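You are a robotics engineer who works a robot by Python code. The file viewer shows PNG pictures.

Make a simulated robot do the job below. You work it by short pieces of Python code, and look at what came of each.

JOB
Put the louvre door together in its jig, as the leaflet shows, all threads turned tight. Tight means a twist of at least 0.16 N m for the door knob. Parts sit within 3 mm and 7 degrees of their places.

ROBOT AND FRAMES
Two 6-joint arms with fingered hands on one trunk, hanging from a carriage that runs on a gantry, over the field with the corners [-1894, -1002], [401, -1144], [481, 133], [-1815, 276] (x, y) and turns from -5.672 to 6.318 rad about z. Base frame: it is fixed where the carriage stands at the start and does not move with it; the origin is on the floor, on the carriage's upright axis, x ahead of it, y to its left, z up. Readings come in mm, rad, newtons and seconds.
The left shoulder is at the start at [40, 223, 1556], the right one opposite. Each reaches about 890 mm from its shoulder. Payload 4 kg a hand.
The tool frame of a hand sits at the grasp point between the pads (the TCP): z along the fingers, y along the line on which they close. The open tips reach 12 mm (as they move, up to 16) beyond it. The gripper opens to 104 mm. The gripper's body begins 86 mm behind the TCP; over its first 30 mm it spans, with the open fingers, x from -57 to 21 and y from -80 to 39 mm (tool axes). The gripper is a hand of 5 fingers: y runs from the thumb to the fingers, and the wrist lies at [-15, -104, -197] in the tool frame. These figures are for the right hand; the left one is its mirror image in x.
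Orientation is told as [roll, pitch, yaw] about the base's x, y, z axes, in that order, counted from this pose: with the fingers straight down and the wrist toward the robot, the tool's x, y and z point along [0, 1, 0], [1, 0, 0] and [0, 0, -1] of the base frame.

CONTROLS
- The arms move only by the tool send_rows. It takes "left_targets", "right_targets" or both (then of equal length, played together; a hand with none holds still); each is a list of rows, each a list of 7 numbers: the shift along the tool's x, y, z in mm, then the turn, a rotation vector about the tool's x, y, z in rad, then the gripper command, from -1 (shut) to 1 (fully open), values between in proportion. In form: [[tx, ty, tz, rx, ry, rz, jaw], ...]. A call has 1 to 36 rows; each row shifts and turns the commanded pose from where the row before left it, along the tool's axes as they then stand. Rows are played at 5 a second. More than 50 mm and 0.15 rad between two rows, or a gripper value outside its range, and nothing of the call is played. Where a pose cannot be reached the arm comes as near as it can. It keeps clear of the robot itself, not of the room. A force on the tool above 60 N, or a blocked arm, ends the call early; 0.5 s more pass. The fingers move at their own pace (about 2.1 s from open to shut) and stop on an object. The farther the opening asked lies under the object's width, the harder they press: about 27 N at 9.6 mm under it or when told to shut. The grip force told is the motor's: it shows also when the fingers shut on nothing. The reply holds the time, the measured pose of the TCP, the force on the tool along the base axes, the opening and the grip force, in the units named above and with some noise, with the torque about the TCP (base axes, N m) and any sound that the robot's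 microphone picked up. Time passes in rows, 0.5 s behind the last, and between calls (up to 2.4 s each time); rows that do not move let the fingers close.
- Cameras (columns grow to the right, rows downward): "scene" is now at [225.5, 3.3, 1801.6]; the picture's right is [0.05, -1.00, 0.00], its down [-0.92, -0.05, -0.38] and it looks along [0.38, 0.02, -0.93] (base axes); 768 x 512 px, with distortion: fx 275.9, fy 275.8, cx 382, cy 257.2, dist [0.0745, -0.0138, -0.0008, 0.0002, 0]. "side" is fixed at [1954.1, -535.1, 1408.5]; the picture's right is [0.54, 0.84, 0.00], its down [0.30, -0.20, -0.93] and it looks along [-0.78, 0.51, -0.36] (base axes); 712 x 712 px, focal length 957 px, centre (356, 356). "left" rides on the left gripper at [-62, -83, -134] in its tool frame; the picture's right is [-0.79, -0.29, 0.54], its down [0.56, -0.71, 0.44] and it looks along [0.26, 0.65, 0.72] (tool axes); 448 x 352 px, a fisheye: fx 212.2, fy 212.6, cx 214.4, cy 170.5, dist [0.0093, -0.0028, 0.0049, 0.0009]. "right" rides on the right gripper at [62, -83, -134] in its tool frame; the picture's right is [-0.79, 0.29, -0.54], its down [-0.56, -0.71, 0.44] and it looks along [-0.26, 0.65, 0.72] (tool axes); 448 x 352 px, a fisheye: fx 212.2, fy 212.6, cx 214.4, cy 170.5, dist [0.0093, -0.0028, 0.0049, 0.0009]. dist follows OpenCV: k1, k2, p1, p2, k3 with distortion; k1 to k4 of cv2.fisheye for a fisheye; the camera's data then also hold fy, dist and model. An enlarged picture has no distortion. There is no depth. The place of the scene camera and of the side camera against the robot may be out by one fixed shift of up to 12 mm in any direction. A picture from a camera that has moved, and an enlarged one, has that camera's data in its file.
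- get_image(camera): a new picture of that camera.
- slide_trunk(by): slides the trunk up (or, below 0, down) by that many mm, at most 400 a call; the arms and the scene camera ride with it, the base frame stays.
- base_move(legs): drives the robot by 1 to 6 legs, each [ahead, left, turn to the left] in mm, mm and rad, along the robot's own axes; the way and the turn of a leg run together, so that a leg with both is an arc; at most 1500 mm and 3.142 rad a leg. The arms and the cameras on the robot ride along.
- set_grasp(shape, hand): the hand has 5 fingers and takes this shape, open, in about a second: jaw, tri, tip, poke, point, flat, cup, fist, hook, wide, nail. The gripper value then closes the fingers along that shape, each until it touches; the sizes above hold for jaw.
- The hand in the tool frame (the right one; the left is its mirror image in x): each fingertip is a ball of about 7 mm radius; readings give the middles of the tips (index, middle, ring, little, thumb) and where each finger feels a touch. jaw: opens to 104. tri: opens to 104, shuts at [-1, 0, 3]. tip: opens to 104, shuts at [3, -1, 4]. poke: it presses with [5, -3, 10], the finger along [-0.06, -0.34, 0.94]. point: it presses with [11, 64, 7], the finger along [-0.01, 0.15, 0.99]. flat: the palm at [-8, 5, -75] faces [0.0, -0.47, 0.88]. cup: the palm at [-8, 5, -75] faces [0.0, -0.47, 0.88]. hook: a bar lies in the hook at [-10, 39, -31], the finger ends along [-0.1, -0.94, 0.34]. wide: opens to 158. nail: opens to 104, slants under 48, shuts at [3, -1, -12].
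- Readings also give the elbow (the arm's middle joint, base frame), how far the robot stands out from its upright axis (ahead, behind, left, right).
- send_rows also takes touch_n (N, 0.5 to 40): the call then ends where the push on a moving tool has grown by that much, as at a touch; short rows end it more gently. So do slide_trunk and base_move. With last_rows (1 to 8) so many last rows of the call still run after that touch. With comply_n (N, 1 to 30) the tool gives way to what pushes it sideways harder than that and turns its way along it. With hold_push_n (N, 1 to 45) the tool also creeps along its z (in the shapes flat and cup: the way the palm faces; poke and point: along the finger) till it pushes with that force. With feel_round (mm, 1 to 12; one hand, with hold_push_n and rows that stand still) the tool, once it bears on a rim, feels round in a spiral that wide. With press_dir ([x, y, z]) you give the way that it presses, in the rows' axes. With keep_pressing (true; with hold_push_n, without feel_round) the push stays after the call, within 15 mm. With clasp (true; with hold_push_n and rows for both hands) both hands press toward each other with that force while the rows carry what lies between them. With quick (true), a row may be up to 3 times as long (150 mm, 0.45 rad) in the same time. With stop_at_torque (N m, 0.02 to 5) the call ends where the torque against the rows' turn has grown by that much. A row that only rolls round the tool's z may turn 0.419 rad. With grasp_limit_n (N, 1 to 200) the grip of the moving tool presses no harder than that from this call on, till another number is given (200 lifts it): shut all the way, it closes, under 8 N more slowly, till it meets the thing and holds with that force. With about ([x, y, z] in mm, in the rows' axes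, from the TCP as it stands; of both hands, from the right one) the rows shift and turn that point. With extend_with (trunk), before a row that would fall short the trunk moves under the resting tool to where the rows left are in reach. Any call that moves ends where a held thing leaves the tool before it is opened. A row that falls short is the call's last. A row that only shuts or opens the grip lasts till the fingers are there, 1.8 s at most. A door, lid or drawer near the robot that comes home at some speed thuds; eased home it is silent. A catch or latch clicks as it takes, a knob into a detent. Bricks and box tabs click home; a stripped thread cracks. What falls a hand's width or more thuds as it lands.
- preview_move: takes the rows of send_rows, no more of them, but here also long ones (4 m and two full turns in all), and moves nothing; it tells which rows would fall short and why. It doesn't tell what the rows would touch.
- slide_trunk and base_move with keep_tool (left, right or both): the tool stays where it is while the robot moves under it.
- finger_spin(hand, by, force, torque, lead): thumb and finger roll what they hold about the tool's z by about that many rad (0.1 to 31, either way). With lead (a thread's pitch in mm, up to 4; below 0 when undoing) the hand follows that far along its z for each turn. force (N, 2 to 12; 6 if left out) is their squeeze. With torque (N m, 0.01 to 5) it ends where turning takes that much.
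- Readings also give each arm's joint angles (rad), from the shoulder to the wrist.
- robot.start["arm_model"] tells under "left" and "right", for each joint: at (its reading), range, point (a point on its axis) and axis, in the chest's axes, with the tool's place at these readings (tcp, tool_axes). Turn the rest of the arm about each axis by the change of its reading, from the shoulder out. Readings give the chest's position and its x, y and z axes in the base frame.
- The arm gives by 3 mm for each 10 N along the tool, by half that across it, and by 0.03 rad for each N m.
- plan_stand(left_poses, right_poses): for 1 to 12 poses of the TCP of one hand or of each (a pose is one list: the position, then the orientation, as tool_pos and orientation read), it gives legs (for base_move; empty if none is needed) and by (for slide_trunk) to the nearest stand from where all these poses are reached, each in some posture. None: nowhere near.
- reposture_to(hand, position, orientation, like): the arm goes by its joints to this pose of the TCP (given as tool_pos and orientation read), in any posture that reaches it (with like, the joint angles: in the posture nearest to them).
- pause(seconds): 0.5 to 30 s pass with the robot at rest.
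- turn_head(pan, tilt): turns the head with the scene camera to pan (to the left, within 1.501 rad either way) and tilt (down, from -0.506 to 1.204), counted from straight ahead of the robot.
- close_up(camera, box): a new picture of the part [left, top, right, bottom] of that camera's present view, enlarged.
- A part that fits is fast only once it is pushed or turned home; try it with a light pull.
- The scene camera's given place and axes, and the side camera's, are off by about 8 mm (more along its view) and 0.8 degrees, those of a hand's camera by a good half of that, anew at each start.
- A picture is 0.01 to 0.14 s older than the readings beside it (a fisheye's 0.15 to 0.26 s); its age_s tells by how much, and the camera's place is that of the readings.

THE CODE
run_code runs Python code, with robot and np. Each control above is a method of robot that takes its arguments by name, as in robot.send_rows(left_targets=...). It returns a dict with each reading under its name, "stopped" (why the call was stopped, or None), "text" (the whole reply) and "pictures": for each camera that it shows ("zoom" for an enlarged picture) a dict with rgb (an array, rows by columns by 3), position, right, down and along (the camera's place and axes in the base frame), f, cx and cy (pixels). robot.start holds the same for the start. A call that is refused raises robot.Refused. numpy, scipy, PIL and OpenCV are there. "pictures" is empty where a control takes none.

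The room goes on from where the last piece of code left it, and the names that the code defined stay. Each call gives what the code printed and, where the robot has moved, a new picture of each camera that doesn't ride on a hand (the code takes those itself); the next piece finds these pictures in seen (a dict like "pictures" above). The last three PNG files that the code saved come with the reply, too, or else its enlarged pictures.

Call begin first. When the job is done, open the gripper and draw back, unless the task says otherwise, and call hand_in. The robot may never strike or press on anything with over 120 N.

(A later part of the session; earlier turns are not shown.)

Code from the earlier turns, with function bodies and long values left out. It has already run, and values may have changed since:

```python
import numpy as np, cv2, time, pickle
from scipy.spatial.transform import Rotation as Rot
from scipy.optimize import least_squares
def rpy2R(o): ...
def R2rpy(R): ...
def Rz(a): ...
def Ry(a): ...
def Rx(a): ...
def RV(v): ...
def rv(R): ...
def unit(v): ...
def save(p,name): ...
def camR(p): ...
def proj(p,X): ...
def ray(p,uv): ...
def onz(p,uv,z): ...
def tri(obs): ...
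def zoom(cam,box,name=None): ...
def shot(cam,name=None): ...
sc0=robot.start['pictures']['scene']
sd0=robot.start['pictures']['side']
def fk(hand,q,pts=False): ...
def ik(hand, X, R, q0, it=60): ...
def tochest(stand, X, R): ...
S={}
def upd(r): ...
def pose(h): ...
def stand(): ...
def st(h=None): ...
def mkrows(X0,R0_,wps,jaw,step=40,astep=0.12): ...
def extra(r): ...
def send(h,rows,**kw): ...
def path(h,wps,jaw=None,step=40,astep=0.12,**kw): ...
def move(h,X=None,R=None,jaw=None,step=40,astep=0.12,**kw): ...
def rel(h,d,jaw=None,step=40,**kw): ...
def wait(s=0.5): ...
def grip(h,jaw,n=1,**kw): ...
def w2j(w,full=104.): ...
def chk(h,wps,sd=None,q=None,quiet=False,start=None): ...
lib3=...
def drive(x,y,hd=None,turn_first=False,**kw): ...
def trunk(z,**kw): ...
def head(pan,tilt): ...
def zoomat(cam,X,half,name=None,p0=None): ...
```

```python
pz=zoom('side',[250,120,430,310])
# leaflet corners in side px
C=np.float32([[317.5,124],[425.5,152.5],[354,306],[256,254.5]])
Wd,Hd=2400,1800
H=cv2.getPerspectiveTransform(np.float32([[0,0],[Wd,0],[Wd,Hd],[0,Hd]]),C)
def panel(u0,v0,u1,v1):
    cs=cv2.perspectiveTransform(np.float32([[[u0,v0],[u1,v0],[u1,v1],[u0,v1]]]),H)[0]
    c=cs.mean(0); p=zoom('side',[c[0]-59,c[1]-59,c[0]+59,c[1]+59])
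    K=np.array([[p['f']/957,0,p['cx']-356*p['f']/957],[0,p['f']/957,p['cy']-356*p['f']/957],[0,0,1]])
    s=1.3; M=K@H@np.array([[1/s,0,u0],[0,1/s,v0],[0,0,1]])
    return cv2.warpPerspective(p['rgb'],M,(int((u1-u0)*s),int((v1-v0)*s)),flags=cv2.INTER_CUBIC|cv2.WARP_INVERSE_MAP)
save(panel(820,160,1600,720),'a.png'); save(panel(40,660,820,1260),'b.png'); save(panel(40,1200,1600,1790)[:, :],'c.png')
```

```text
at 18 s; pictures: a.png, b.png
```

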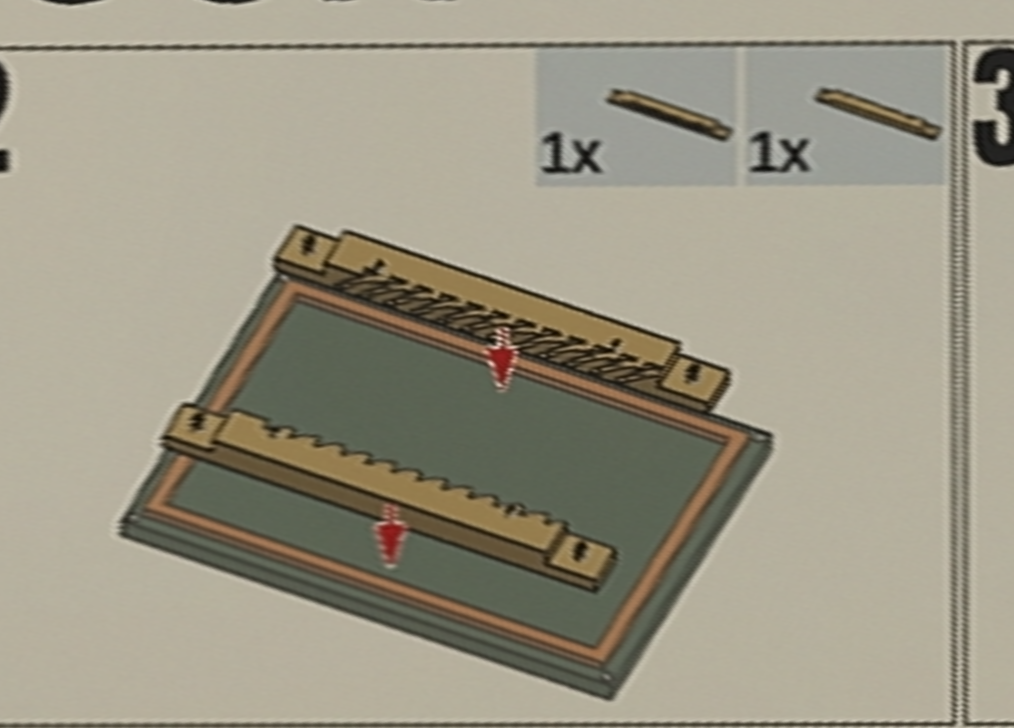

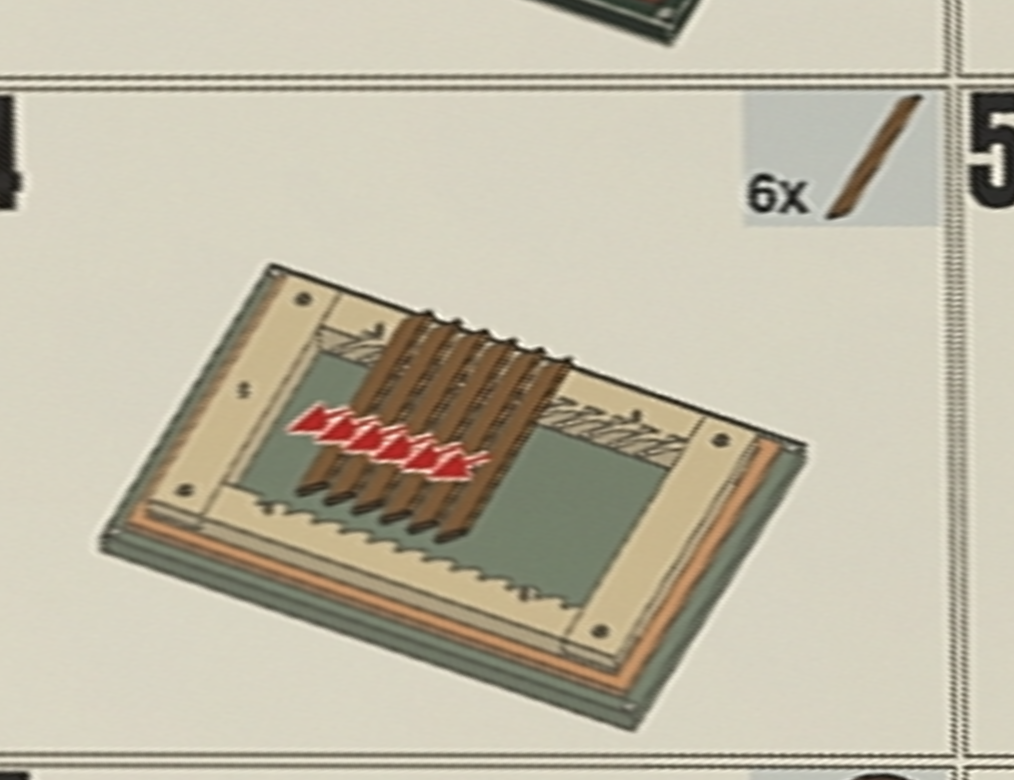

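```python
TH=-0.066
drive(400,60,TH)
head(0,1.2)
st()
VIEWS=[]
p0=shot('scene')
pj=zoomat('scene',[727,81,890],110,'a.png',p0)
ps=zoomat('scene',[930,400,890],100,'b.png',p0)
pk=zoomat('scene',[1150,30,890],64,'c.png',p0)
print({k:v for k,v in pj.items() if k!='rgb'});print({k:v for k,v in p0.items() if k!='rgb'})
```

```text
drive >  [ 399.1     60.      -0.046 1621.5  ] 
left pos [972.5, 303.7, 1265.3] ori [0.0, 0.0, -0.045] F [-0.4, -0.2, 0.0] T [0.0, -0.02, 0.02] w 103.9 g 0.0 q [ 0.35  0.    0.    1.84  0.   -1.54  0.  ]
right pos [948.9, -237.2, 1265.9] ori [0.001, 0.0, -0.047] F [0.9, 0.5, 0.5] T [0.02, -0.04, 0.02] w 103.7 g 0.1 q [ 0.36  0.    0.    1.83  0.   -1.54  0.  ]
{'position': array([ 623.8,   49.6, 1866. ]), 'right': array([-0.047, -0.999,  0.   ]), 'down': array([-0.93 ,  0.044, -0.364]), 'along': array([ 0.364, -0.017, -0.931]), 'f': 974.1, 'cx': 421.6, 'cy': -8.6, 'age_s': 0.027}
{'position': array([ 623.8,   49.6, 1866. ]), 'right': array([-0.047, -0.999,  0.   ]), 'down': array([-0.93 ,  0.044, -0.364]), 'along': array([ 0.364, -0.017, -0.931]), 'f': 275.9, 'cx': 382.0, 'cy': 257.2, 'fy': 275.8, 'dist': array([ 0.074, -0.014, -0.001,  0.   ,  0.   ]), 'model': 'radial', 'age_s': 0.027}
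at 26 s; pictures: scene, side, a.png, b.png, c.png
```

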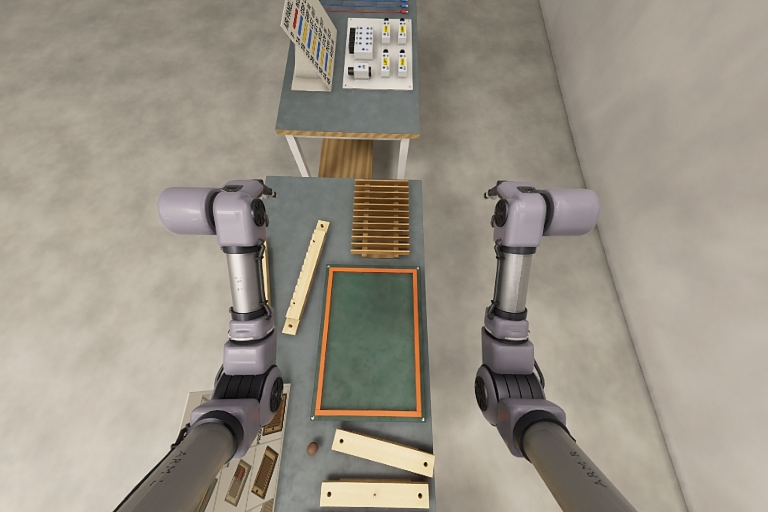

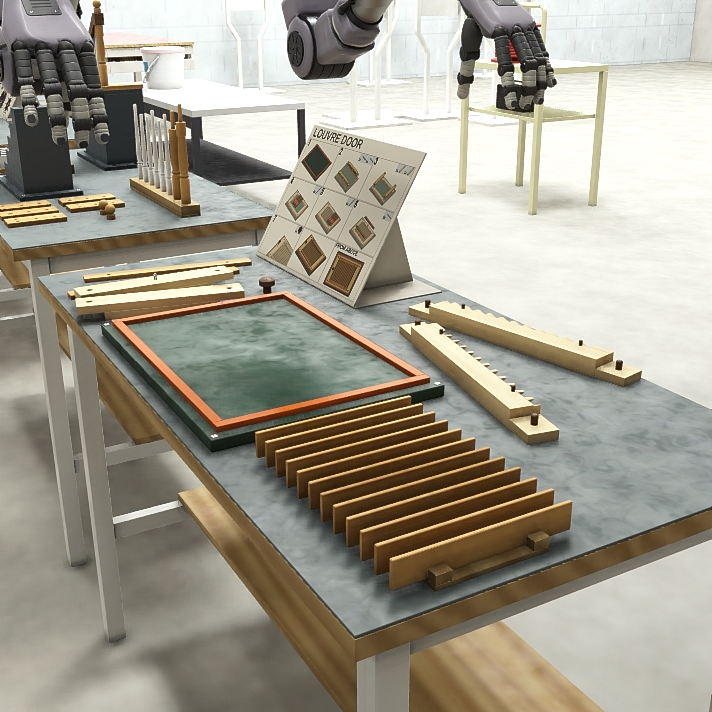

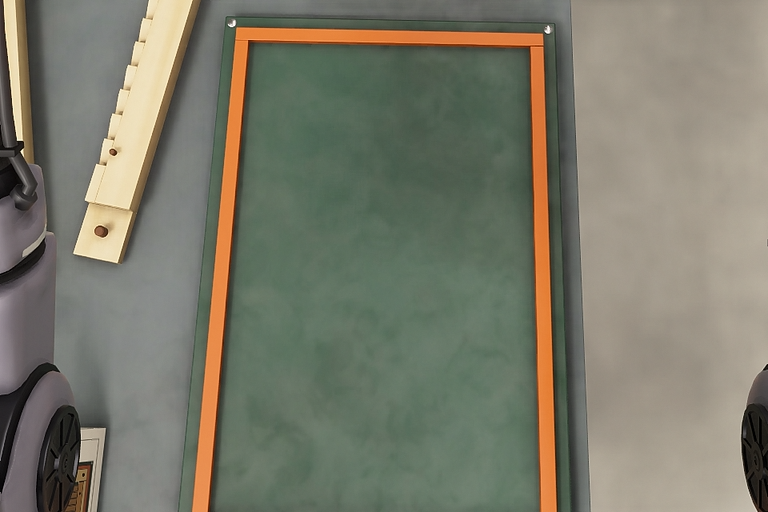

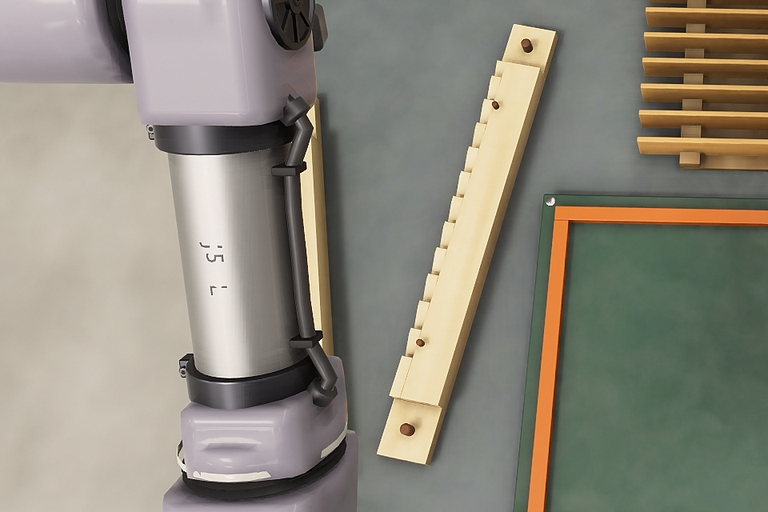

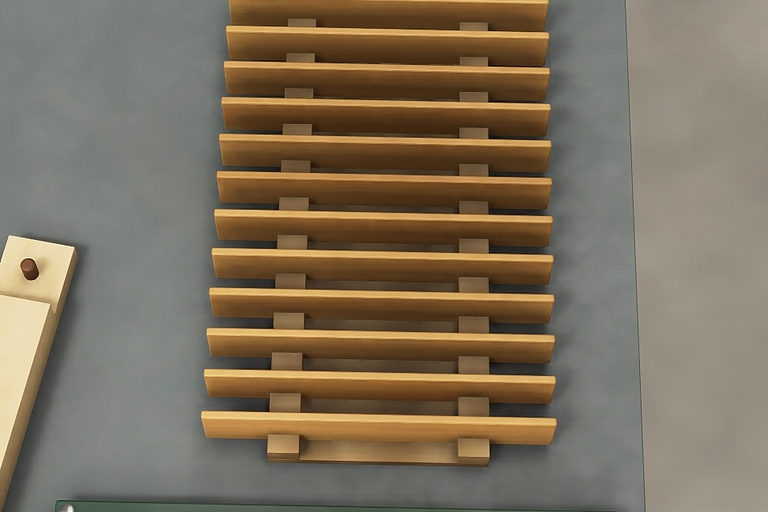

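```python
drive(120,-170,TH)
trunk(1560)
wp=[([680,100,1060],rpy2R([0,0,0]))]
chk('left',wp)
path('left',wp); wait(0.5); st('left')
p=shot('left','a.png')
z=zoom('left',[224,20,424,177],'b.png')
print({k:v for k,v in p.items() if k!='rgb'});print({k:v for k,v in z.items() if k!='rgb'},z['rgb'].shape)
X,R=pose('left'); print(R.T@(p['position']-X), R.T@camR(p))
```

```text
drive >  [ 121.2   -171.9     -0.064 1621.4  ] 
  trunk >  [ 121.1   -172.1     -0.064 1560.   ] 
  q [ 0.17  0.08  0.    1.59  0.04 -1.11  0.07] err 0.0 marg 0.42 dq 0.09 elbow [ 263.   70. 1227.]
  > left joints allow a turn about the tool's z of: [2.094, -2.443]
left pos [678.0, 98.8, 1060.5] ori [-0.002, 0.001, 0.001] F [0.6, 0.0, -0.1] T [0.04, 0.0, 0.0] w 103.9 g 0.1 q [ 0.16  0.09  0.    1.6   0.04 -1.11  0.08]
{'position': array([ 595.6,   39.5, 1194.2]), 'right': array([-0.288, -0.791, -0.54 ]), 'down': array([-0.708,  0.555, -0.436]), 'along': array([ 0.645,  0.257, -0.72 ]), 'f': 212.2, 'cx': 214.4, 'cy': 170.5, 'fy': 212.6, 'dist': array([ 0.009, -0.003,  0.005,  0.001]), 'model': 'fisheye', 'age_s': 0.216}
{'position': array([ 595.6,   39.5, 1194.2]), 'right': array([-0.288, -0.791, -0.54 ]), 'down': array([-0.708,  0.555, -0.436]), 'along': array([ 0.645,  0.257, -0.72 ]), 'f': 204.6, 'cx': 9.2, 'cy': 438.4, 'age_s': 0.216} (448, 448, 3)
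[ -59.485  -82.593 -133.499] [[-0.79   0.557  0.257]
 [-0.288 -0.707  0.646]
 [ 0.542  0.436  0.719]]
at 32 s; pictures: scene, side, a.png, b.png
```

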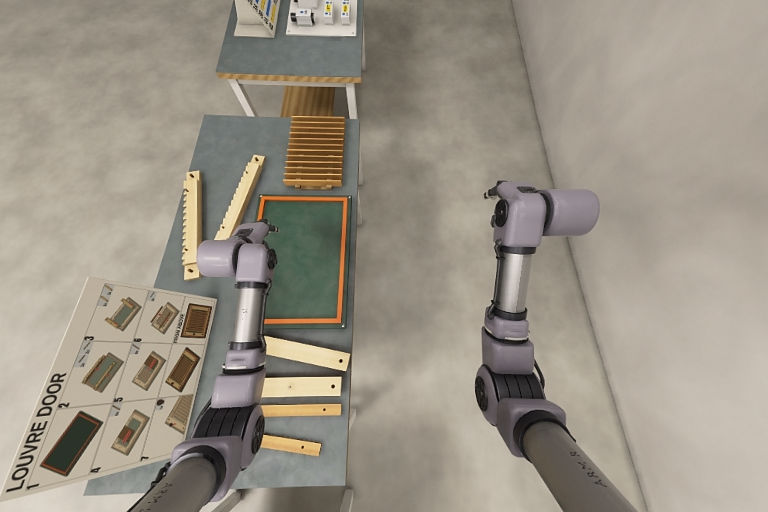

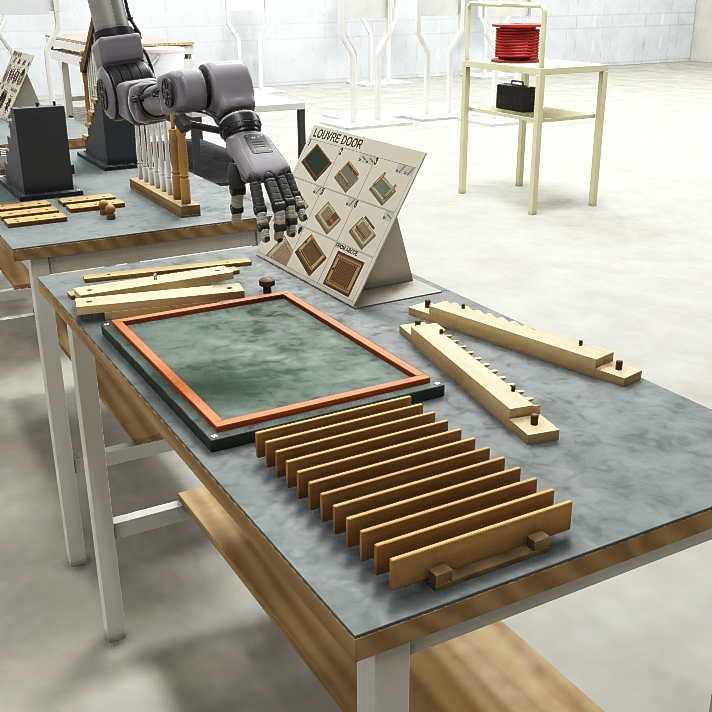

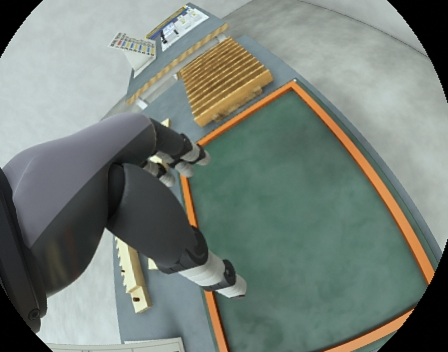

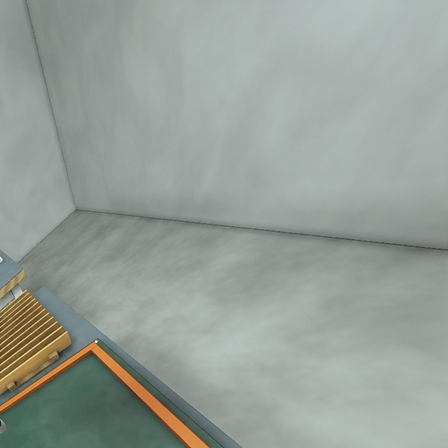

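```python
CAL={'left':[],'right':[],'scene':[]}
def snap(h):
    wait(0.6); p=shot(h); p['tool']=pose(h); return p
VERB=False
poses=[([680,100,1060],[0,0,0]),([700,150,980],[0,0,0]),([640,170,1000],[0,0,0.6]),([620,170,1050],[0,0,1.1]),([700,120,1120],[0,0.2,0.5]),
([740,140,1000],[0,0,-0.5]),([700,100,1000],[0,0,-1.1]),([640,100,1080],[0.35,0,-0.6]),([620,120,990],[0.35,0,0]),([680,170,1010],[-0.35,0,0]),
([560,120,1000],[0,0.5,0]),([600,130,980],[0,0.75,0]),([760,120,1050],[0,-0.4,0]),([760,160,1150],[0,0,0.2])]
wps=[(X,rpy2R(o)) for X,o in poses]
ok,out=chk('left',wps); print(ok)
```

```text
q [ 0.17  0.08  0.    1.59  0.04 -1.11  0.07] err 0.0 marg 0.48 dq 0.01 elbow [ 263.   70. 1227.]
  q [ 0.25  0.17  0.    1.22  0.16 -0.82  0.01] err 0.0 marg 0.52 dq 0.14 elbow [ 291.   99. 1239.]
  q [ 0.08  0.1   0.    1.42 -0.34 -1.01  0.79] err 0.0 marg 0.50 dq 0.18 elbow [ 235.   79. 1221.]
  q [ 0.13  0.02  0.    1.51 -0.58 -1.38  1.2 ] err 0.0 marg 0.42 dq 0.09 elbow [ 249.   51. 1223.]
  q [ 0.39  0.06  0.    1.49 -0.17 -1.5   0.53] err 0.0 marg 0.43 dq 0.12 elbow [ 335.   58. 1254.]
  q [ 0.46  0.24  0.    1.02  0.62 -0.97 -0.7 ] err 0.0 marg 0.48 dq 0.18 elbow [ 356.  120. 1275.]
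  q [ 0.5   0.25  0.    0.99  0.84 -1.28 -1.28] err 0.0 marg 0.65 dq 0.11 elbow [ 367.  121. 1282.]
  q [ 0.02  0.09  0.    1.84  0.16 -1.13 -0.63] err 0.0 marg 0.49 dq 0.24 elbow [ 213.   77. 1218.]
  q [ 0.   -0.04  0.    1.46 -0.47 -0.86  0.13] err 0.0 marg 0.36 dq 0.19 elbow [ 206.   32. 1216.]
  q [ 0.18  0.39  0.    1.33  0.77 -0.9  -0.05] err 0.0 marg 0.42 dq 0.18 elbow [ 271.  174. 1253.]
  q [ 0.12  0.13  0.    1.54  0.12 -1.51  0.06] err 0.0 marg 0.49 dq 0.13 elbow [ 249.   87. 1225.]
  q [ 0.46  0.12  0.    0.97  0.11 -1.54 -0.  ] err 0.0 marg 0.45 dq 0.33 elbow [ 356.   78. 1268.]
  q [ 0.21  0.11  0.    1.31  0.04 -0.48  0.08] err 0.0 marg 0.51 dq 0.14 elbow [ 278.   80. 1232.]
  q [ 0.45  0.18  0.    1.44  0.02 -1.27  0.24] err 0.0 marg 0.53 dq 0.21 elbow [ 353.   99. 1268.]
True
at 32 s; pictures: none, as the robot has not moved
```

```python
def montage(ims,cols,name,scale=1):
    ims=[i['rgb'] if isinstance(i,dict) else i for i in ims]
    h=max(i.shape[0] for i in ims); w=max(i.shape[1] for i in ims); rows=(len(ims)+cols-1)//cols
    M=np.zeros((rows*h,cols*w,3),np.uint8)
    for k,i in enumerate(ims): M[(k//cols)*h:(k//cols)*h+i.shape[0],(k%cols)*w:(k%cols)*w+i.shape[1]]=i
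    if scale!=1: M=cv2.resize(M,None,fx=scale,fy=scale,interpolation=cv2.INTER_AREA if scale<1 else cv2.INTER_CUBIC)
    save(M,name)
t0=time.time()
for X,R in wps:
    r=move('left',X,R)
    if r['stopped'] or 'reach' in r['text']: print(extra(r))
    p=snap('left'); CAL['left'].append(p)
    Xm,Rm=p['tool']; print(np.round(Xm-X,1),np.round(Rm.T@(p['position']-Xm),1),np.round(rv(Rm.T@camR(p)),4)*1000)
print(time.time()-t0)
montage(CAL['left'],5,'a.png',0.6)
```

```text
[-0.2  1.8 -1.3] [ -60.4  -83.  -134.3] [ -611.6  -828.6 -2458.5]
[0.  2.3 0.6] [ -60.3  -83.5 -133.3] [ -614.7  -828.2 -2458.2]
[ 1.5 -0.9 -0.6] [ -59.5  -82.5 -133.9] [ -612.2  -826.2 -2458.9]
[-0.1 -1.5  0.7] [ -61.3  -82.7 -134.8] [ -611.5  -830.1 -2458.3]
[0.7 1.  1. ] [ -61.2  -83.7 -133.7] [ -611.6  -831.7 -2458.4]
[-1.8  0.8  2.2] [ -60.9  -82.4 -131.8] [ -609.7  -826.8 -2456.4]
[ 0.8 -0.8 -2.7] [ -60.6  -84.9 -134.4] [ -612.6  -826.2 -2456.9]
[ 2.3  1.3 -2.4] [ -61.1  -85.3 -134.5] [ -612.   -829.  -2459.4]
[-1.7 -0.1  3. ] [ -62.   -83.2 -132.7] [ -612.1  -826.2 -2458.3]
[-1.5 -0.3 -1.9] [ -60.8  -83.9 -133.6] [ -613.2  -830.6 -2457.2]
[ 0.6 -1.4  1.7] [ -59.8  -82.6 -132.9] [ -616.1  -830.2 -2452.9]
[ 0.   0.2 -0.7] [ -61.   -83.3 -132.8] [ -615.2  -829.4 -2458.1]
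[0.1 1.2 1.6] [ -61.7  -84.2 -134. ] [ -611.2  -830.7 -2457.8]
[ 2.4 -1.4 -2.4] [ -60.3  -83.1 -136.3] [ -609.8  -825.  -2458.8]
59.45330262184143
at 63 s; pictures: scene, side, a.png
```

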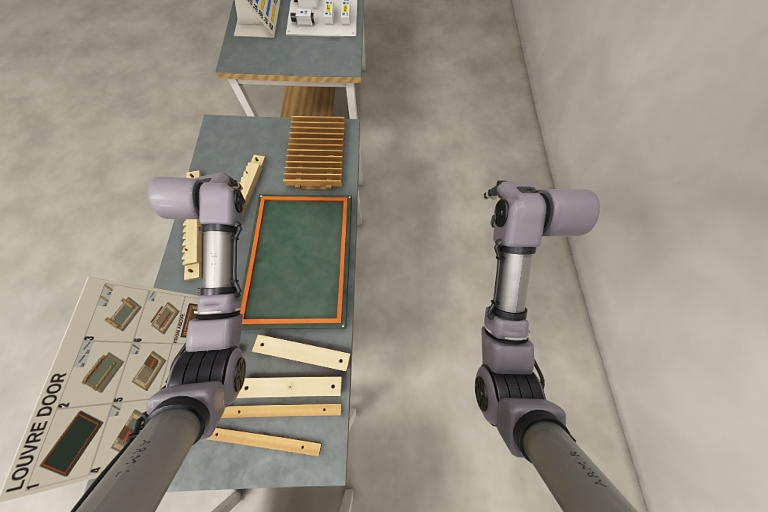

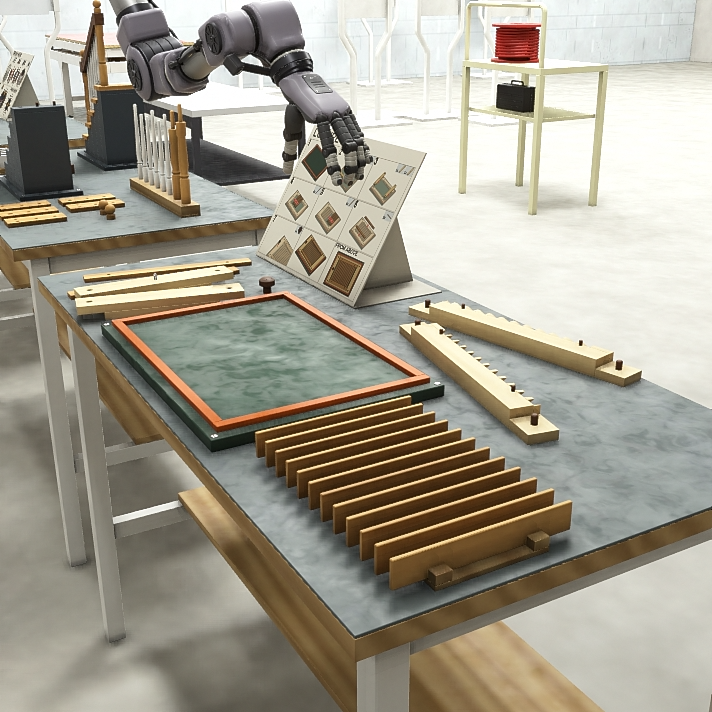

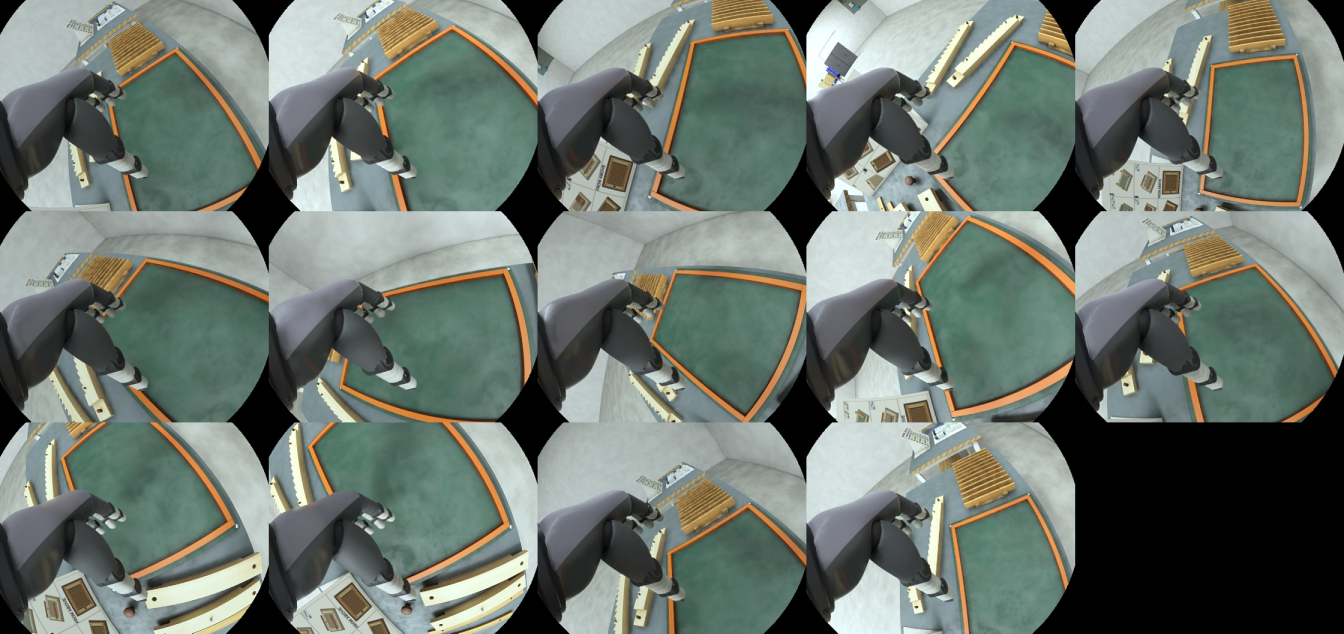

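```python
lib4=r'''
from scipy.ndimage import map_coordinates, gaussian_filter1d
CORR={'left':np.zeros(6),'right':np.zeros(6),'scene':np.zeros(6),'side':np.zeros(6)}
PIX={'left':np.zeros(2),'right':np.zeros(2),'scene':np.zeros(2),'side':np.zeros(2)}
def corr(p,c):
    q=dict(p); R=camR(p); 
    U,_,Vt=np.linalg.svd(R); R=U@Vt
    q['position']=p['position']+R@c[:3]; R=R@RV(c[3:6]*1e-3)
    q['right'],q['down'],q['along']=R.T
    return q
def find_edges(p,img,A,B,n=20,rng=6,pol=0,side=None,thr=4,sig=0.7,margin=0.05,near=0.0,avg=1):
    # p corrected camera; img scalar float image; pol=+1: value rises toward the 3D direction 'side'
    A=np.array(A,float);B=np.array(B,float)
    t=np.linspace(margin,1-margin,n); P=A+t[:,None]*(B-A)
    uv=proj(p,P); tg=proj(p,P+unit(B-A)*0.5)-uv; tg/=np.linalg.norm(tg,axis=1)[:,None]+1e-12
    nr=np.c_[-tg[:,1],tg[:,0]]
    if side is not None:
        sd=proj(p,P+unit(side)*0.5)-uv; nr*=np.sign((sd*nr).sum(1))[:,None]
    s=np.arange(-rng-3,rng+3.01,0.25); out=[]; H,W=img.shape
    front=((P-p['position'])@p['along'])>5
    for i in range(n):
        if not front[i]: continue
        q=uv[i]+s[:,None]*nr[i]
        if q[:,0].min()<1 or q[:,1].min()<1 or q[:,0].max()>W-2 or q[:,1].max()>H-2: continue
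        pr=np.mean([map_coordinates(img,[q[:,1]+k*tg[i,1],q[:,0]+k*tg[i,0]],order=1) for k in range(-avg,avg+1)],0)
        g=gaussian_filter1d(pr,sig*4,order=1)*4
        g=np.abs(g) if pol==0 else g*pol
        m=np.abs(s)<=rng; gg=np.where(m,g*(np.exp(-near*(s/rng)**2)),-1e9); k=int(np.argmax(gg))
        while 0<k<len(s)-1 and max(g[k-1],g[k+1])>g[k]: k+=1 if g[k+1]>g[k-1] else -1
        if g[k]<thr or abs(s[k])>=rng: continue
        d=0.5*(g[k-1]-g[k+1])/(g[k-1]-2*g[k]+g[k+1]-1e-12)
        out.append((t[i],*(uv[i]+(s[k]+d*0.25)*nr[i]),*nr[i],g[k]))
    return np.array(out).reshape(-1,6)
def edge_res(p,A,B,E):
    A=np.array(A,float);B=np.array(B,float)
    P=A+E[:,:1]*(B-A); return ((proj(p,P)-E[:,1:3])*E[:,3:5]).sum(1)
def draw(p,segs=(),pts=(),sc=2,col=(255,0,0),crop=None,col2=(0,255,255)):
    im=cv2.resize(p['rgb'],None,fx=sc,fy=sc,interpolation=cv2.INTER_CUBIC) if sc!=1 else p['rgb'].copy()
    f=lambda uv:((np.asarray(uv)+0.5)*sc-0.5)
    for A,B in segs:
        P=np.linspace(A,B,20); P=P[((P-p['position'])@p['along'])>5]
        if len(P)>1: cv2.polylines(im,[np.round(np.clip(f(proj(p,P)),-1e5,1e5)*16).astype(np.int32)],False,col,1,cv2.LINE_AA,4)
    for uv in pts:
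        cv2.circle(im,tuple(np.round(f(uv)*16).astype(int)),20,col2,-1,cv2.LINE_AA,4)
    return im
def jigedges(j):
    cx,cy,th,z,L,W,b=j[:7]; R=Rz(th); c=np.array([cx,cy,z]); out=[]
    for (hl,hw,sg) in ((L/2+b,W/2+b,1),(L/2,W/2,-1)):
        for A,B,n in (((-hl,-hw),(hl,-hw),(0,-1)),((-hl,hw),(hl,hw),(0,1)),((-hl,-hw),(-hl,hw),(-1,0)),((hl,-hw),(hl,hw),(1,0))):
            out.append((c+R@[*A,0],c+R@[*B,0],sg*R@[*n,0]))
    return out
'''
open('lib4.py','w').write(lib4); exec(lib4)
# initial jig from scene picture
for uv in [(236,27),(543,33),(248,41),(531,46)]: print(onz(pj,uv,893))
for uv in [(316,415),(422,417)]: print(onz(p0,uv,893))
```

```text
[972.942 229.69  893.   ]
[951.067 -94.001 893.   ]
[956.73  216.733 893.   ]
[937.291 -80.09  893.   ]
[499.617 255.873 893.   ]
[478.629 -64.914 893.   ]
at 63 s; pictures: none, as the robot has not moved
```

```python
def orange(p):
    a=p['rgb'].astype(float); return a[...,0]-0.5*(a[...,1]+a[...,2])*0.6
def isorange(p,uv):
    a=p['rgb'].astype(float); u,v=np.round(uv).astype(int).T; c=a[np.clip(v,0,a.shape[0]-1),np.clip(u,0,a.shape[1]-1)]
    return (c[:,0]>1.25*c[:,1])&(c[:,0]>1.6*c[:,2])&(c[:,0]>110)
def jig_obs(p,j,c,rng):
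    q=corr(p,c); img=p['rgb'][...,0].astype(float); O=[]
    for k,(A,B,n) in enumerate(jigedges(j)):
        if (q['position']-A)@n>-5: continue
        E=find_edges(q,img,A,B,n=40,rng=rng,pol=-1,side=n,thr=15,margin=0.03)
        if len(E):
            E=E[isorange(p,E[:,1:3]-1.7*E[:,3:5])]
            if len(E)>2:
                a=p['rgb'].astype(float); u,v=np.round(E[:,1:3]+1.6*E[:,3:5]).astype(int).T
                E=E[(a[v,u,0]<a[v,u,1]*1.25)]
            if len(E)>2: O.append((k,E))
    return O
def calib(views,j,c,rngs=(8,4,2.5),fixj=False,usetool=None,pix=True):
    x=np.r_[j,c,0,0]
    for rng in rngs:
        obs=[jig_obs(p,x[:7],x[7:13],rng) for p in views]
        def res(x,split=False):
            ed=jigedges(j if fixj else x[:7]); R=[]
            for p,O in zip(views,obs):
                q=corr(p,x[7:13]); q['cx']=p['cx']+x[13]; q['cy']=p['cy']+x[14]
                R.append(np.concatenate([edge_res(q,ed[k][0],ed[k][1],E) for k,E in O]+[[]]))
            if split: return R
            return np.r_[np.concatenate(R),(x[6]-j[6])*0.3,x[13:]*(0.3 if pix else 100),(x[:7]-j)*(1 if fixj else 1e-4),x[7:10]*0.02,x[10:13]*0.01]
        s=least_squares(res,x,loss='soft_l1',f_scale=0.3,x_scale=np.r_[1,1,.003,np.ones(12)]); x=s.x
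    R=res(x,True); print('jig',np.round(x[:7],4),'cam',np.round(x[7:],2)); print('rms',[(len(r),round(float(np.sqrt(np.mean(np.minimum(r**2,1)))),2)) for r in R if len(r)])
    return x,obs
j0=np.array([725,81,-0.064,893,446,298,14.])
x,obs=calib(CAL['left'],j0,np.zeros(6))
ims=[draw(corr(p,x[7:13]),[e[:2] for e in jigedges(x[:7])],np.concatenate([E[:,1:3] for k,E in O]),sc=1.5) for p,O in list(zip(CAL['left'],obs))[2:12:5]]
montage(ims,2,'a.png')
```

```text
jig [727.64   74.078  -0.066 885.817 442.326 293.103  14.   ] cam [  3.75   0.93   2.66 -10.04  13.77  -6.56   1.38   1.82]
rms [(67, 0.21), (51, 0.47), (57, 0.21), (41, 0.25), (79, 0.16), (33, 0.12), (53, 0.47), (70, 0.39), (59, 0.24), (64, 0.39), (66, 0.2), (4, 0.43), (44, 0.38), (40, 0.2)]
at 63 s; pictures: a.png
```

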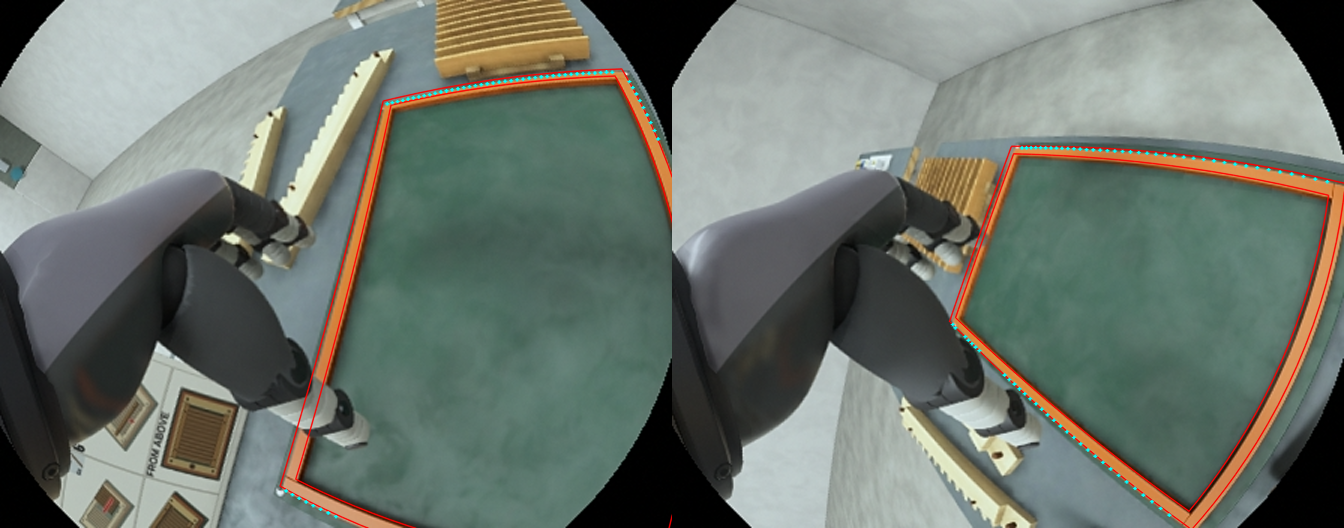

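```python
def rays_grid(p):
    H,W=p['rgb'].shape[:2]; u,v=np.meshgrid(np.arange(W),np.arange(H)); x=(u-p['cx'])/p['f']; y=(v-p['cy'])/p['f']
    return p['position']+1000*(np.stack([x,y,np.ones_like(x)],-1)@camR(p).T)
def cmpzoom(cam,boxes):
    p=shot(cam)
    for b in boxes:
        z=zoom(cam,b); uv=proj(p,rays_grid(z)).astype(np.float32)
        w=cv2.remap(p['rgb'],uv[...,0],uv[...,1],cv2.INTER_CUBIC)
        k=np.abs(uv[z['rgb'].shape[0]//2,-1]-uv[z['rgb'].shape[0]//2,0]).max()/z['rgb'].shape[1]
        a=cv2.GaussianBlur(cv2.cvtColor(z['rgb'],cv2.COLOR_RGB2GRAY).astype(np.float32),(0,0),0.8/k); bb=cv2.GaussianBlur(cv2.cvtColor(w,cv2.COLOR_RGB2GRAY).astype(np.float32),(0,0),0.4/k)
        M=np.eye(2,3,dtype=np.float32); cc,M=cv2.findTransformECC(a,bb,M,cv2.MOTION_TRANSLATION)
        print(b,'f',z['f'],'k %.3f'%k,'shift raw px',np.round(M[:,2]*k,2),round(cc,3))
cmpzoom('left',[[190,140,250,200],[290,95,350,155],[180,50,240,110],[230,280,290,340],[340,230,400,290],[100,150,160,210]])
cmpzoom('scene',[[300,150,400,217],[250,300,350,367],[50,350,150,417],[500,180,600,247]])
cmpzoom('side',[[300,150,420,270],[250,450,370,570]])
```

```text
[190, 140, 250, 200] f 1562.4 k 0.135 shift raw px [-0.66 -0.56] 0.989
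[290, 95, 350, 155] f 1103.4 k 0.144 shift raw px [-0.56 -0.58] 0.957
[180, 50, 240, 110] f 1286.7 k 0.153 shift raw px [-0.67 -0.72] 0.97
[230, 280, 290, 340] f 880.1 k 0.191 shift raw px [-0.49 -0.41] 0.973
[340, 230, 400, 290] f 642.2 k 0.167 shift raw px [-0.2  -0.22] 0.937
[100, 150, 160, 210] f 1309.3 k 0.136 shift raw px [-0.64 -0.53] 0.965
[300, 150, 400, 217] f 2133.2 k 0.131 shift raw px [-0.28 -0.51] 0.955
[250, 300, 350, 367] f 2123.3 k 0.133 shift raw px [-0.34 -0.4 ] 0.992
[50, 350, 150, 417] f 2178.8 k 0.144 shift raw px [-0.41 -0.42] 0.989
[500, 180, 600, 247] f 2138.2 k 0.138 shift raw px [-0.36 -0.34] 0.988
[300, 150, 420, 270] f 5680.8 k 0.168 shift raw px [-0.43 -0.44] 0.981
[250, 450, 370, 570] f 5680.8 k 0.168 shift raw px [-0.67 -0.5 ] 0.977
at 63 s; pictures: 109_zoom.png, 111_zoom.png, 112_zoom.png
```

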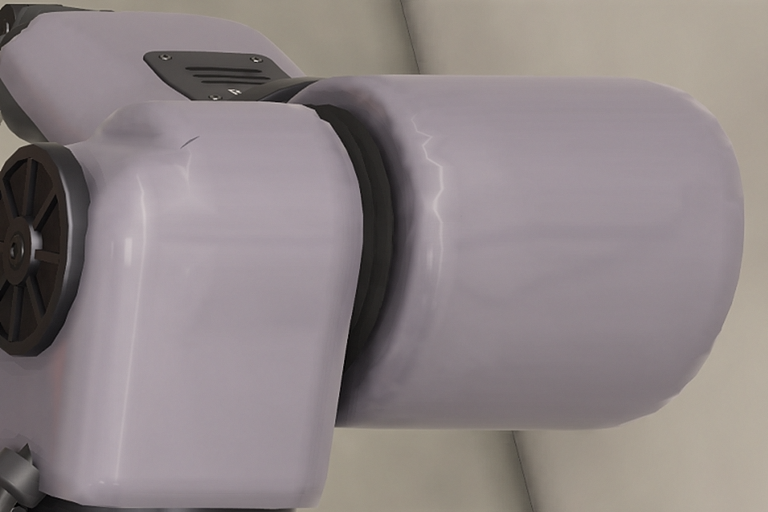

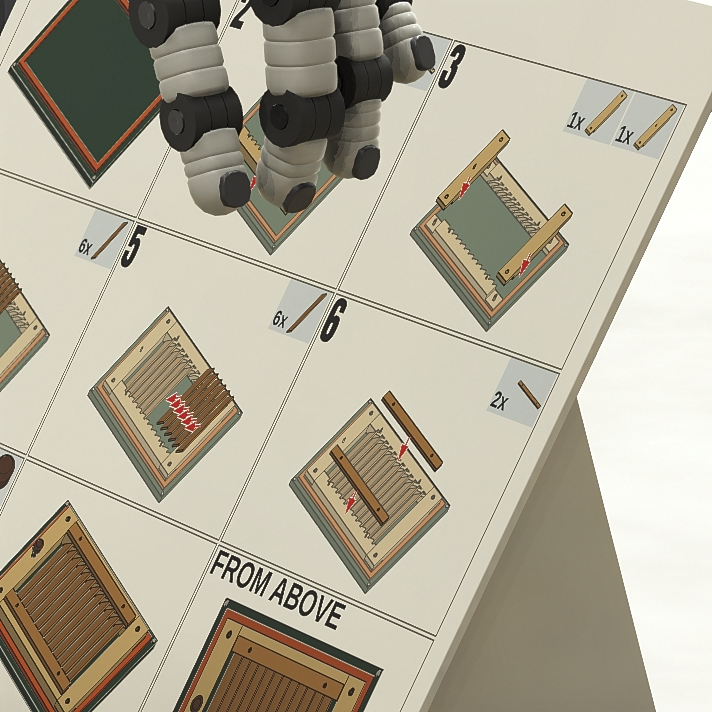

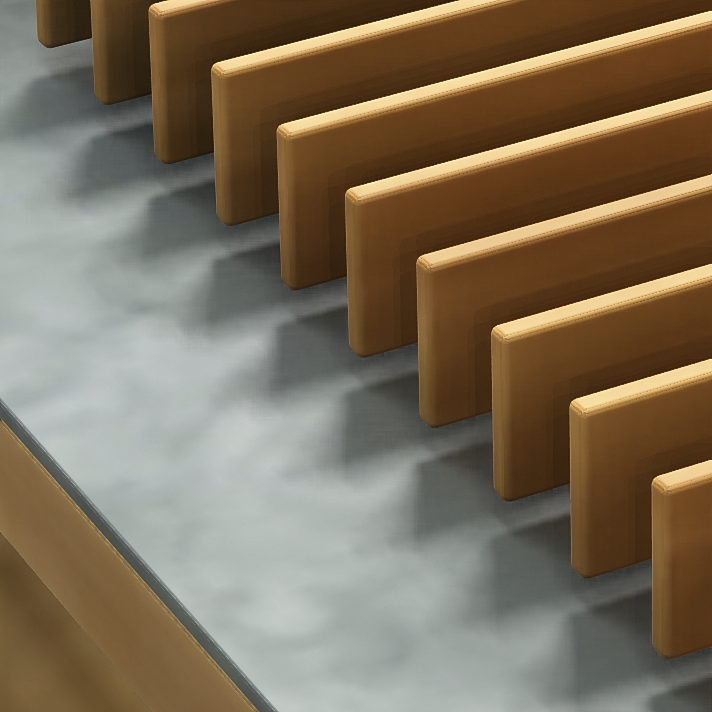

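```python
lib5=r'''
def _fix(p,cam):
    p=dict(p); p['cx']=p['cx']-0.5; p['cy']=p['cy']-0.5; p['cam']=cam; return p
def zoom(cam,box,name=None):
    r=robot.close_up(camera=cam,box=[int(round(b)) for b in box]); p=_fix(r['pictures']['zoom'],cam)
    if name: save(p,name)
    return p
def shot(cam,name=None):
    p=_fix(robot.get_image(camera=cam)['pictures'][cam],cam)
    if name: save(p,name)
    return p
def C(p): return corr(p,CORR[p['cam']])
def dummy(): save(np.zeros((8,8,3),np.uint8),'a.png')
'''
open('lib5.py','w').write(lib5); exec(lib5)
CAL['left']=[_fix(p,'left') for p in CAL['left']]
x,obs=calib(CAL['left'],x[:7],np.zeros(6),pix=False)
ed=jigedges(x[:7])
for p,O in zip(CAL['left'],obs):
    q=corr(p,x[7:13]); print([(k,len(E),round(float(np.median(edge_res(q,ed[k][0],ed[k][1],E))),2),round(float(np.std(edge_res(q,ed[k][0],ed[k][1],E))),2)) for k,E in O])
dummy()
```

```text
jig [727.657  74.079  -0.064 886.66  442.7   293.895  14.   ] cam [ 2.55 -0.92  1.28 -2.23  4.25 -7.28  0.    0.  ]
rms [(94, 0.36), (81, 0.63), (94, 0.45), (78, 0.33), (153, 0.31), (63, 0.23), (95, 0.36), (145, 0.43), (121, 0.28), (94, 0.3), (95, 0.62), (80, 0.43), (77, 0.25), (100, 0.37)]
[(0, 37, 0.16, 0.07), (1, 20, -0.36, 0.21), (2, 4, -0.16, 0.02), (3, 33, -0.46, 0.11)]
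[(0, 26, 0.73, 0.1), (1, 15, -1.03, 0.16), (3, 40, -0.3, 0.1)]
[(0, 10, 0.27, 0.03), (1, 36, -0.62, 0.14), (2, 8, -0.27, 0.05), (3, 40, 0.22, 0.15)]
[(1, 37, -0.05, 0.06), (2, 15, -0.16, 0.06), (3, 26, 0.56, 0.07)]
[(0, 40, -0.53, 0.13), (1, 33, 0.14, 0.22), (2, 40, -0.12, 0.08), (3, 40, -0.11, 0.06)]
[(0, 32, 0.04, 0.09), (1, 8, 0.51, 0.07), (3, 23, 0.14, 0.12)]
[(0, 32, 0.43, 0.2), (1, 22, -0.27, 0.11), (2, 28, 0.23, 0.08), (3, 13, 0.15, 0.23)]
[(0, 39, -0.37, 0.42), (1, 39, 0.38, 0.24), (2, 31, -0.37, 0.23), (3, 36, 0.1, 0.2)]
[(0, 32, 0.18, 0.4), (1, 29, 0.41, 0.4), (2, 29, 0.15, 0.07), (3, 31, -0.06, 0.17)]
[(0, 38, -0.18, 0.12), (1, 14, 0.37, 0.75), (2, 3, -0.62, 0.17), (3, 39, -0.14, 0.14)]
[(0, 27, 0.26, 0.08), (1, 14, -0.25, 0.04), (2, 32, 1.02, 0.11), (3, 22, -0.4, 0.11)]
[(0, 21, -0.37, 0.14), (1, 16, 0.23, 0.07), (2, 33, -0.22, 0.05), (3, 10, 0.96, 0.07)]
[(0, 20, -0.36, 0.03), (1, 17, 0.05, 0.25), (3, 40, -0.13, 0.14)]
[(0, 27, -0.64, 0.08), (1, 33, 0.13, 0.16), (3, 40, 0.17, 0.04)]
at 63 s; pictures: a.png
```

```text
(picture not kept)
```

```python
def camtool(views):
    T=np.array([p['tool'][1].T@(p['position']-p['tool'][0]) for p in views]).mean(0)
    Rm=Rot.from_matrix([p['tool'][1].T@camR(p) for p in views]).mean().as_matrix()
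    return T,Rm
Tl,Rl=camtool(CAL['left']); print(Tl,Rl)
def withpose(p,pos,R):
    q=dict(p); q['position']=pos; q['right'],q['down'],q['along']=R.T; return q
for wp_,wr in ((0,0),(1,1),(0.5,0.5),(0,1),(1,0)):
    V=[]
    for p in CAL['left']:
        X,R=p['tool']; Rt=R@Rl; Rp=camR(p)
        V.append(withpose(p,p['position']*(1-wp_)+wp_*(X+R@Tl),Rp@RV(wr*rv(Rp.T@Rt))))
    print(wp_,wr); xx,_=calib(V,x[:7],x[7:13],rngs=(3,),pix=False)
dummy()
```

```text
[ -60.783  -83.451 -133.792] [[-0.789  0.558  0.258]
 [-0.288 -0.706  0.647]
 [ 0.543  0.436  0.718]]
0 0
jig [727.663  74.082  -0.064 886.661 442.697 293.898  14.   ] cam [ 2.52 -0.92  1.29 -2.23  4.31 -7.29  0.    0.  ]
rms [(94, 0.36), (81, 0.63), (93, 0.45), (77, 0.34), (153, 0.31), (63, 0.23), (94, 0.35), (145, 0.43), (121, 0.28), (94, 0.3), (94, 0.62), (80, 0.43), (77, 0.25), (100, 0.37)]
1 1
jig [726.989  72.739  -0.06  888.839 439.593 291.679  14.   ] cam [ 4.27 -2.79  0.75 -6.12  1.32 -9.66  0.    0.  ]
rms [(94, 0.18), (81, 0.31), (93, 0.29), (78, 0.61), (153, 0.29), (63, 0.43), (94, 0.41), (142, 0.5), (118, 0.34), (94, 0.34), (96, 0.29), (80, 0.36), (77, 0.19), (100, 0.27)]
0.5 0.5
jig [727.343  73.442  -0.062 887.752 441.002 292.733  14.   ] cam [ 3.41 -1.84  1.12 -4.19  2.82 -8.4   0.    0.  ]
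rms [(94, 0.24), (81, 0.47), (93, 0.28), (77, 0.5), (153, 0.27), (64, 0.15), (94, 0.33), (143, 0.44), (120, 0.26), (94, 0.26), (94, 0.32), (80, 0.41), (77, 0.18), (100, 0.27)]
0 1
jig [727.578  73.76   -0.064 887.179 442.577 293.726  14.   ] cam [ 3.1  -0.88  0.82 -1.58  3.03 -8.27  0.    0.  ]
rms [(94, 0.42), (81, 0.39), (93, 0.52), (77, 0.47), (153, 0.38), (63, 0.28), (94, 0.25), (145, 0.5), (122, 0.46), (94, 0.34), (95, 0.45), (80, 0.63), (77, 0.25), (100, 0.4)]
1 0
jig [727.104  72.984  -0.061 888.133 439.447 291.895  14.   ] cam [ 3.91 -2.87  1.48 -6.8   2.63 -8.4   0.    0.  ]
rms [(94, 0.18), (81, 0.56), (94, 0.28), (78, 0.5), (153, 0.32), (64, 0.3), (93, 0.45), (142, 0.45), (118, 0.45), (93, 0.28), (95, 0.29), (80, 0.3), (77, 0.37), (100, 0.58)]
at 63 s; pictures: a.png
```

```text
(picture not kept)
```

```python
def fkw(h):
    X,R=fk(h,S[h+'_joint angles']); A=np.array(S['chest axes']).T
    return X,R
def snap(h,w=0.6):
    if w: wait(w)
    p=shot(h); p['tool']=pose(h); p['q']=np.array(S[h+'_joint angles']); p['stand']=stand(); p['rob']=np.array(S['robot x, y, heading']); p['cax']=np.array(S['chest axes']); return p
move('left',[700,120,1100],rpy2R([0,0.2,0.5]))
REP=[]
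for i in range(8):
    d=np.eye(3)[i%3]*25*(1 if i<4 else -1)
    send('left',[list(map(float,d))+[0,0,0,1]]); send('left',[list(map(float,-d))+[0,0,0,1]])
    REP.append(snap('left'))
def viewpose(p,j,c):
    O=jig_obs(p,j,c,3); ed=jigedges(j); q0=corr(p,c)
    s=least_squares(lambda d:np.concatenate([edge_res(corr(q0,d),ed[k][0],ed[k][1],E) for k,E in O]),np.zeros(6),loss='soft_l1',f_scale=0.2)
    return corr(q0,s.x)
A=[]
for p in REP:
    v=viewpose(p,x[:7],x[7:13]); Xf,Rf=fk('left',p['q'])
    A.append(np.r_[p['tool'][0],p['position'],v['position'],Xf,p['stand'][[0,1,3]]])
A=np.array(A); print('tool | pic | vision | fk | chest'); print(np.round(A-A.mean(0),1)); print(A.std(0))
print(np.array([p['q'] for p in REP])); dummy()
```

```text
tool | pic | vision | fk | chest
[[ 1.1 -0.8 -0.1  1.  -1.   0.6  0.4 -0.2  0.9  0.1  0.3  0.5  0.  -0.1  0. ]
 [-0.1 -0.3  0.1  0.7 -1.   0.5  0.3 -0.4  0.9  0.4  0.2  1.2  0.   0.   0. ]
 [ 0.7 -1.   0.6 -0.  -1.2  0.6  0.2 -1.   1.1  0.1 -1.8  0.8  0.   0.   0. ]
 [-1.3  0.5  0.7 -0.1  0.3  0.3 -0.2  0.3 -0.1 -0.   0.   0.2  0.  -0.1  0. ]
 [-0.5  3.1 -0.2 -0.8  1.5 -0.4 -0.3  1.9 -0.2 -0.6  2.3 -0.1  0.   0.   0. ]
 [-1.3  0.1 -1.2 -0.9  0.4 -1.3 -0.7  0.7 -1.2 -0.6  0.6 -0.9  0.   0.   0. ]
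 [ 0.9  0.1  0.1  0.7  0.1  0.7  0.4 -0.8 -0.2  0.6 -0.6 -0.1  0.   0.   0. ]
 [ 0.3 -1.3 -0.2 -0.4  0.7 -0.9  0.  -0.5 -1.2 -0.1 -1.  -1.6  0.   0.   0. ]]
[0.883 1.288 0.547 0.67  0.897 0.725 0.373 0.894 0.862 0.39  1.126 0.831 0.    0.043 0.   ]
[[ 0.37   0.065  0.     1.459 -0.169 -1.445  0.543]
 [ 0.37   0.065  0.     1.461 -0.169 -1.445  0.543]
 [ 0.37   0.061  0.     1.461 -0.171 -1.447  0.543]
 [ 0.368  0.065  0.     1.461 -0.168 -1.443  0.543]
 [ 0.367  0.07   0.     1.461 -0.164 -1.443  0.543]
 [ 0.367  0.066  0.     1.459 -0.168 -1.442  0.545]
 [ 0.37   0.063  0.     1.457 -0.171 -1.442  0.545]
 [ 0.368  0.063  0.     1.456 -0.169 -1.44   0.545]]
at 79 s; pictures: scene, side, a.png
```

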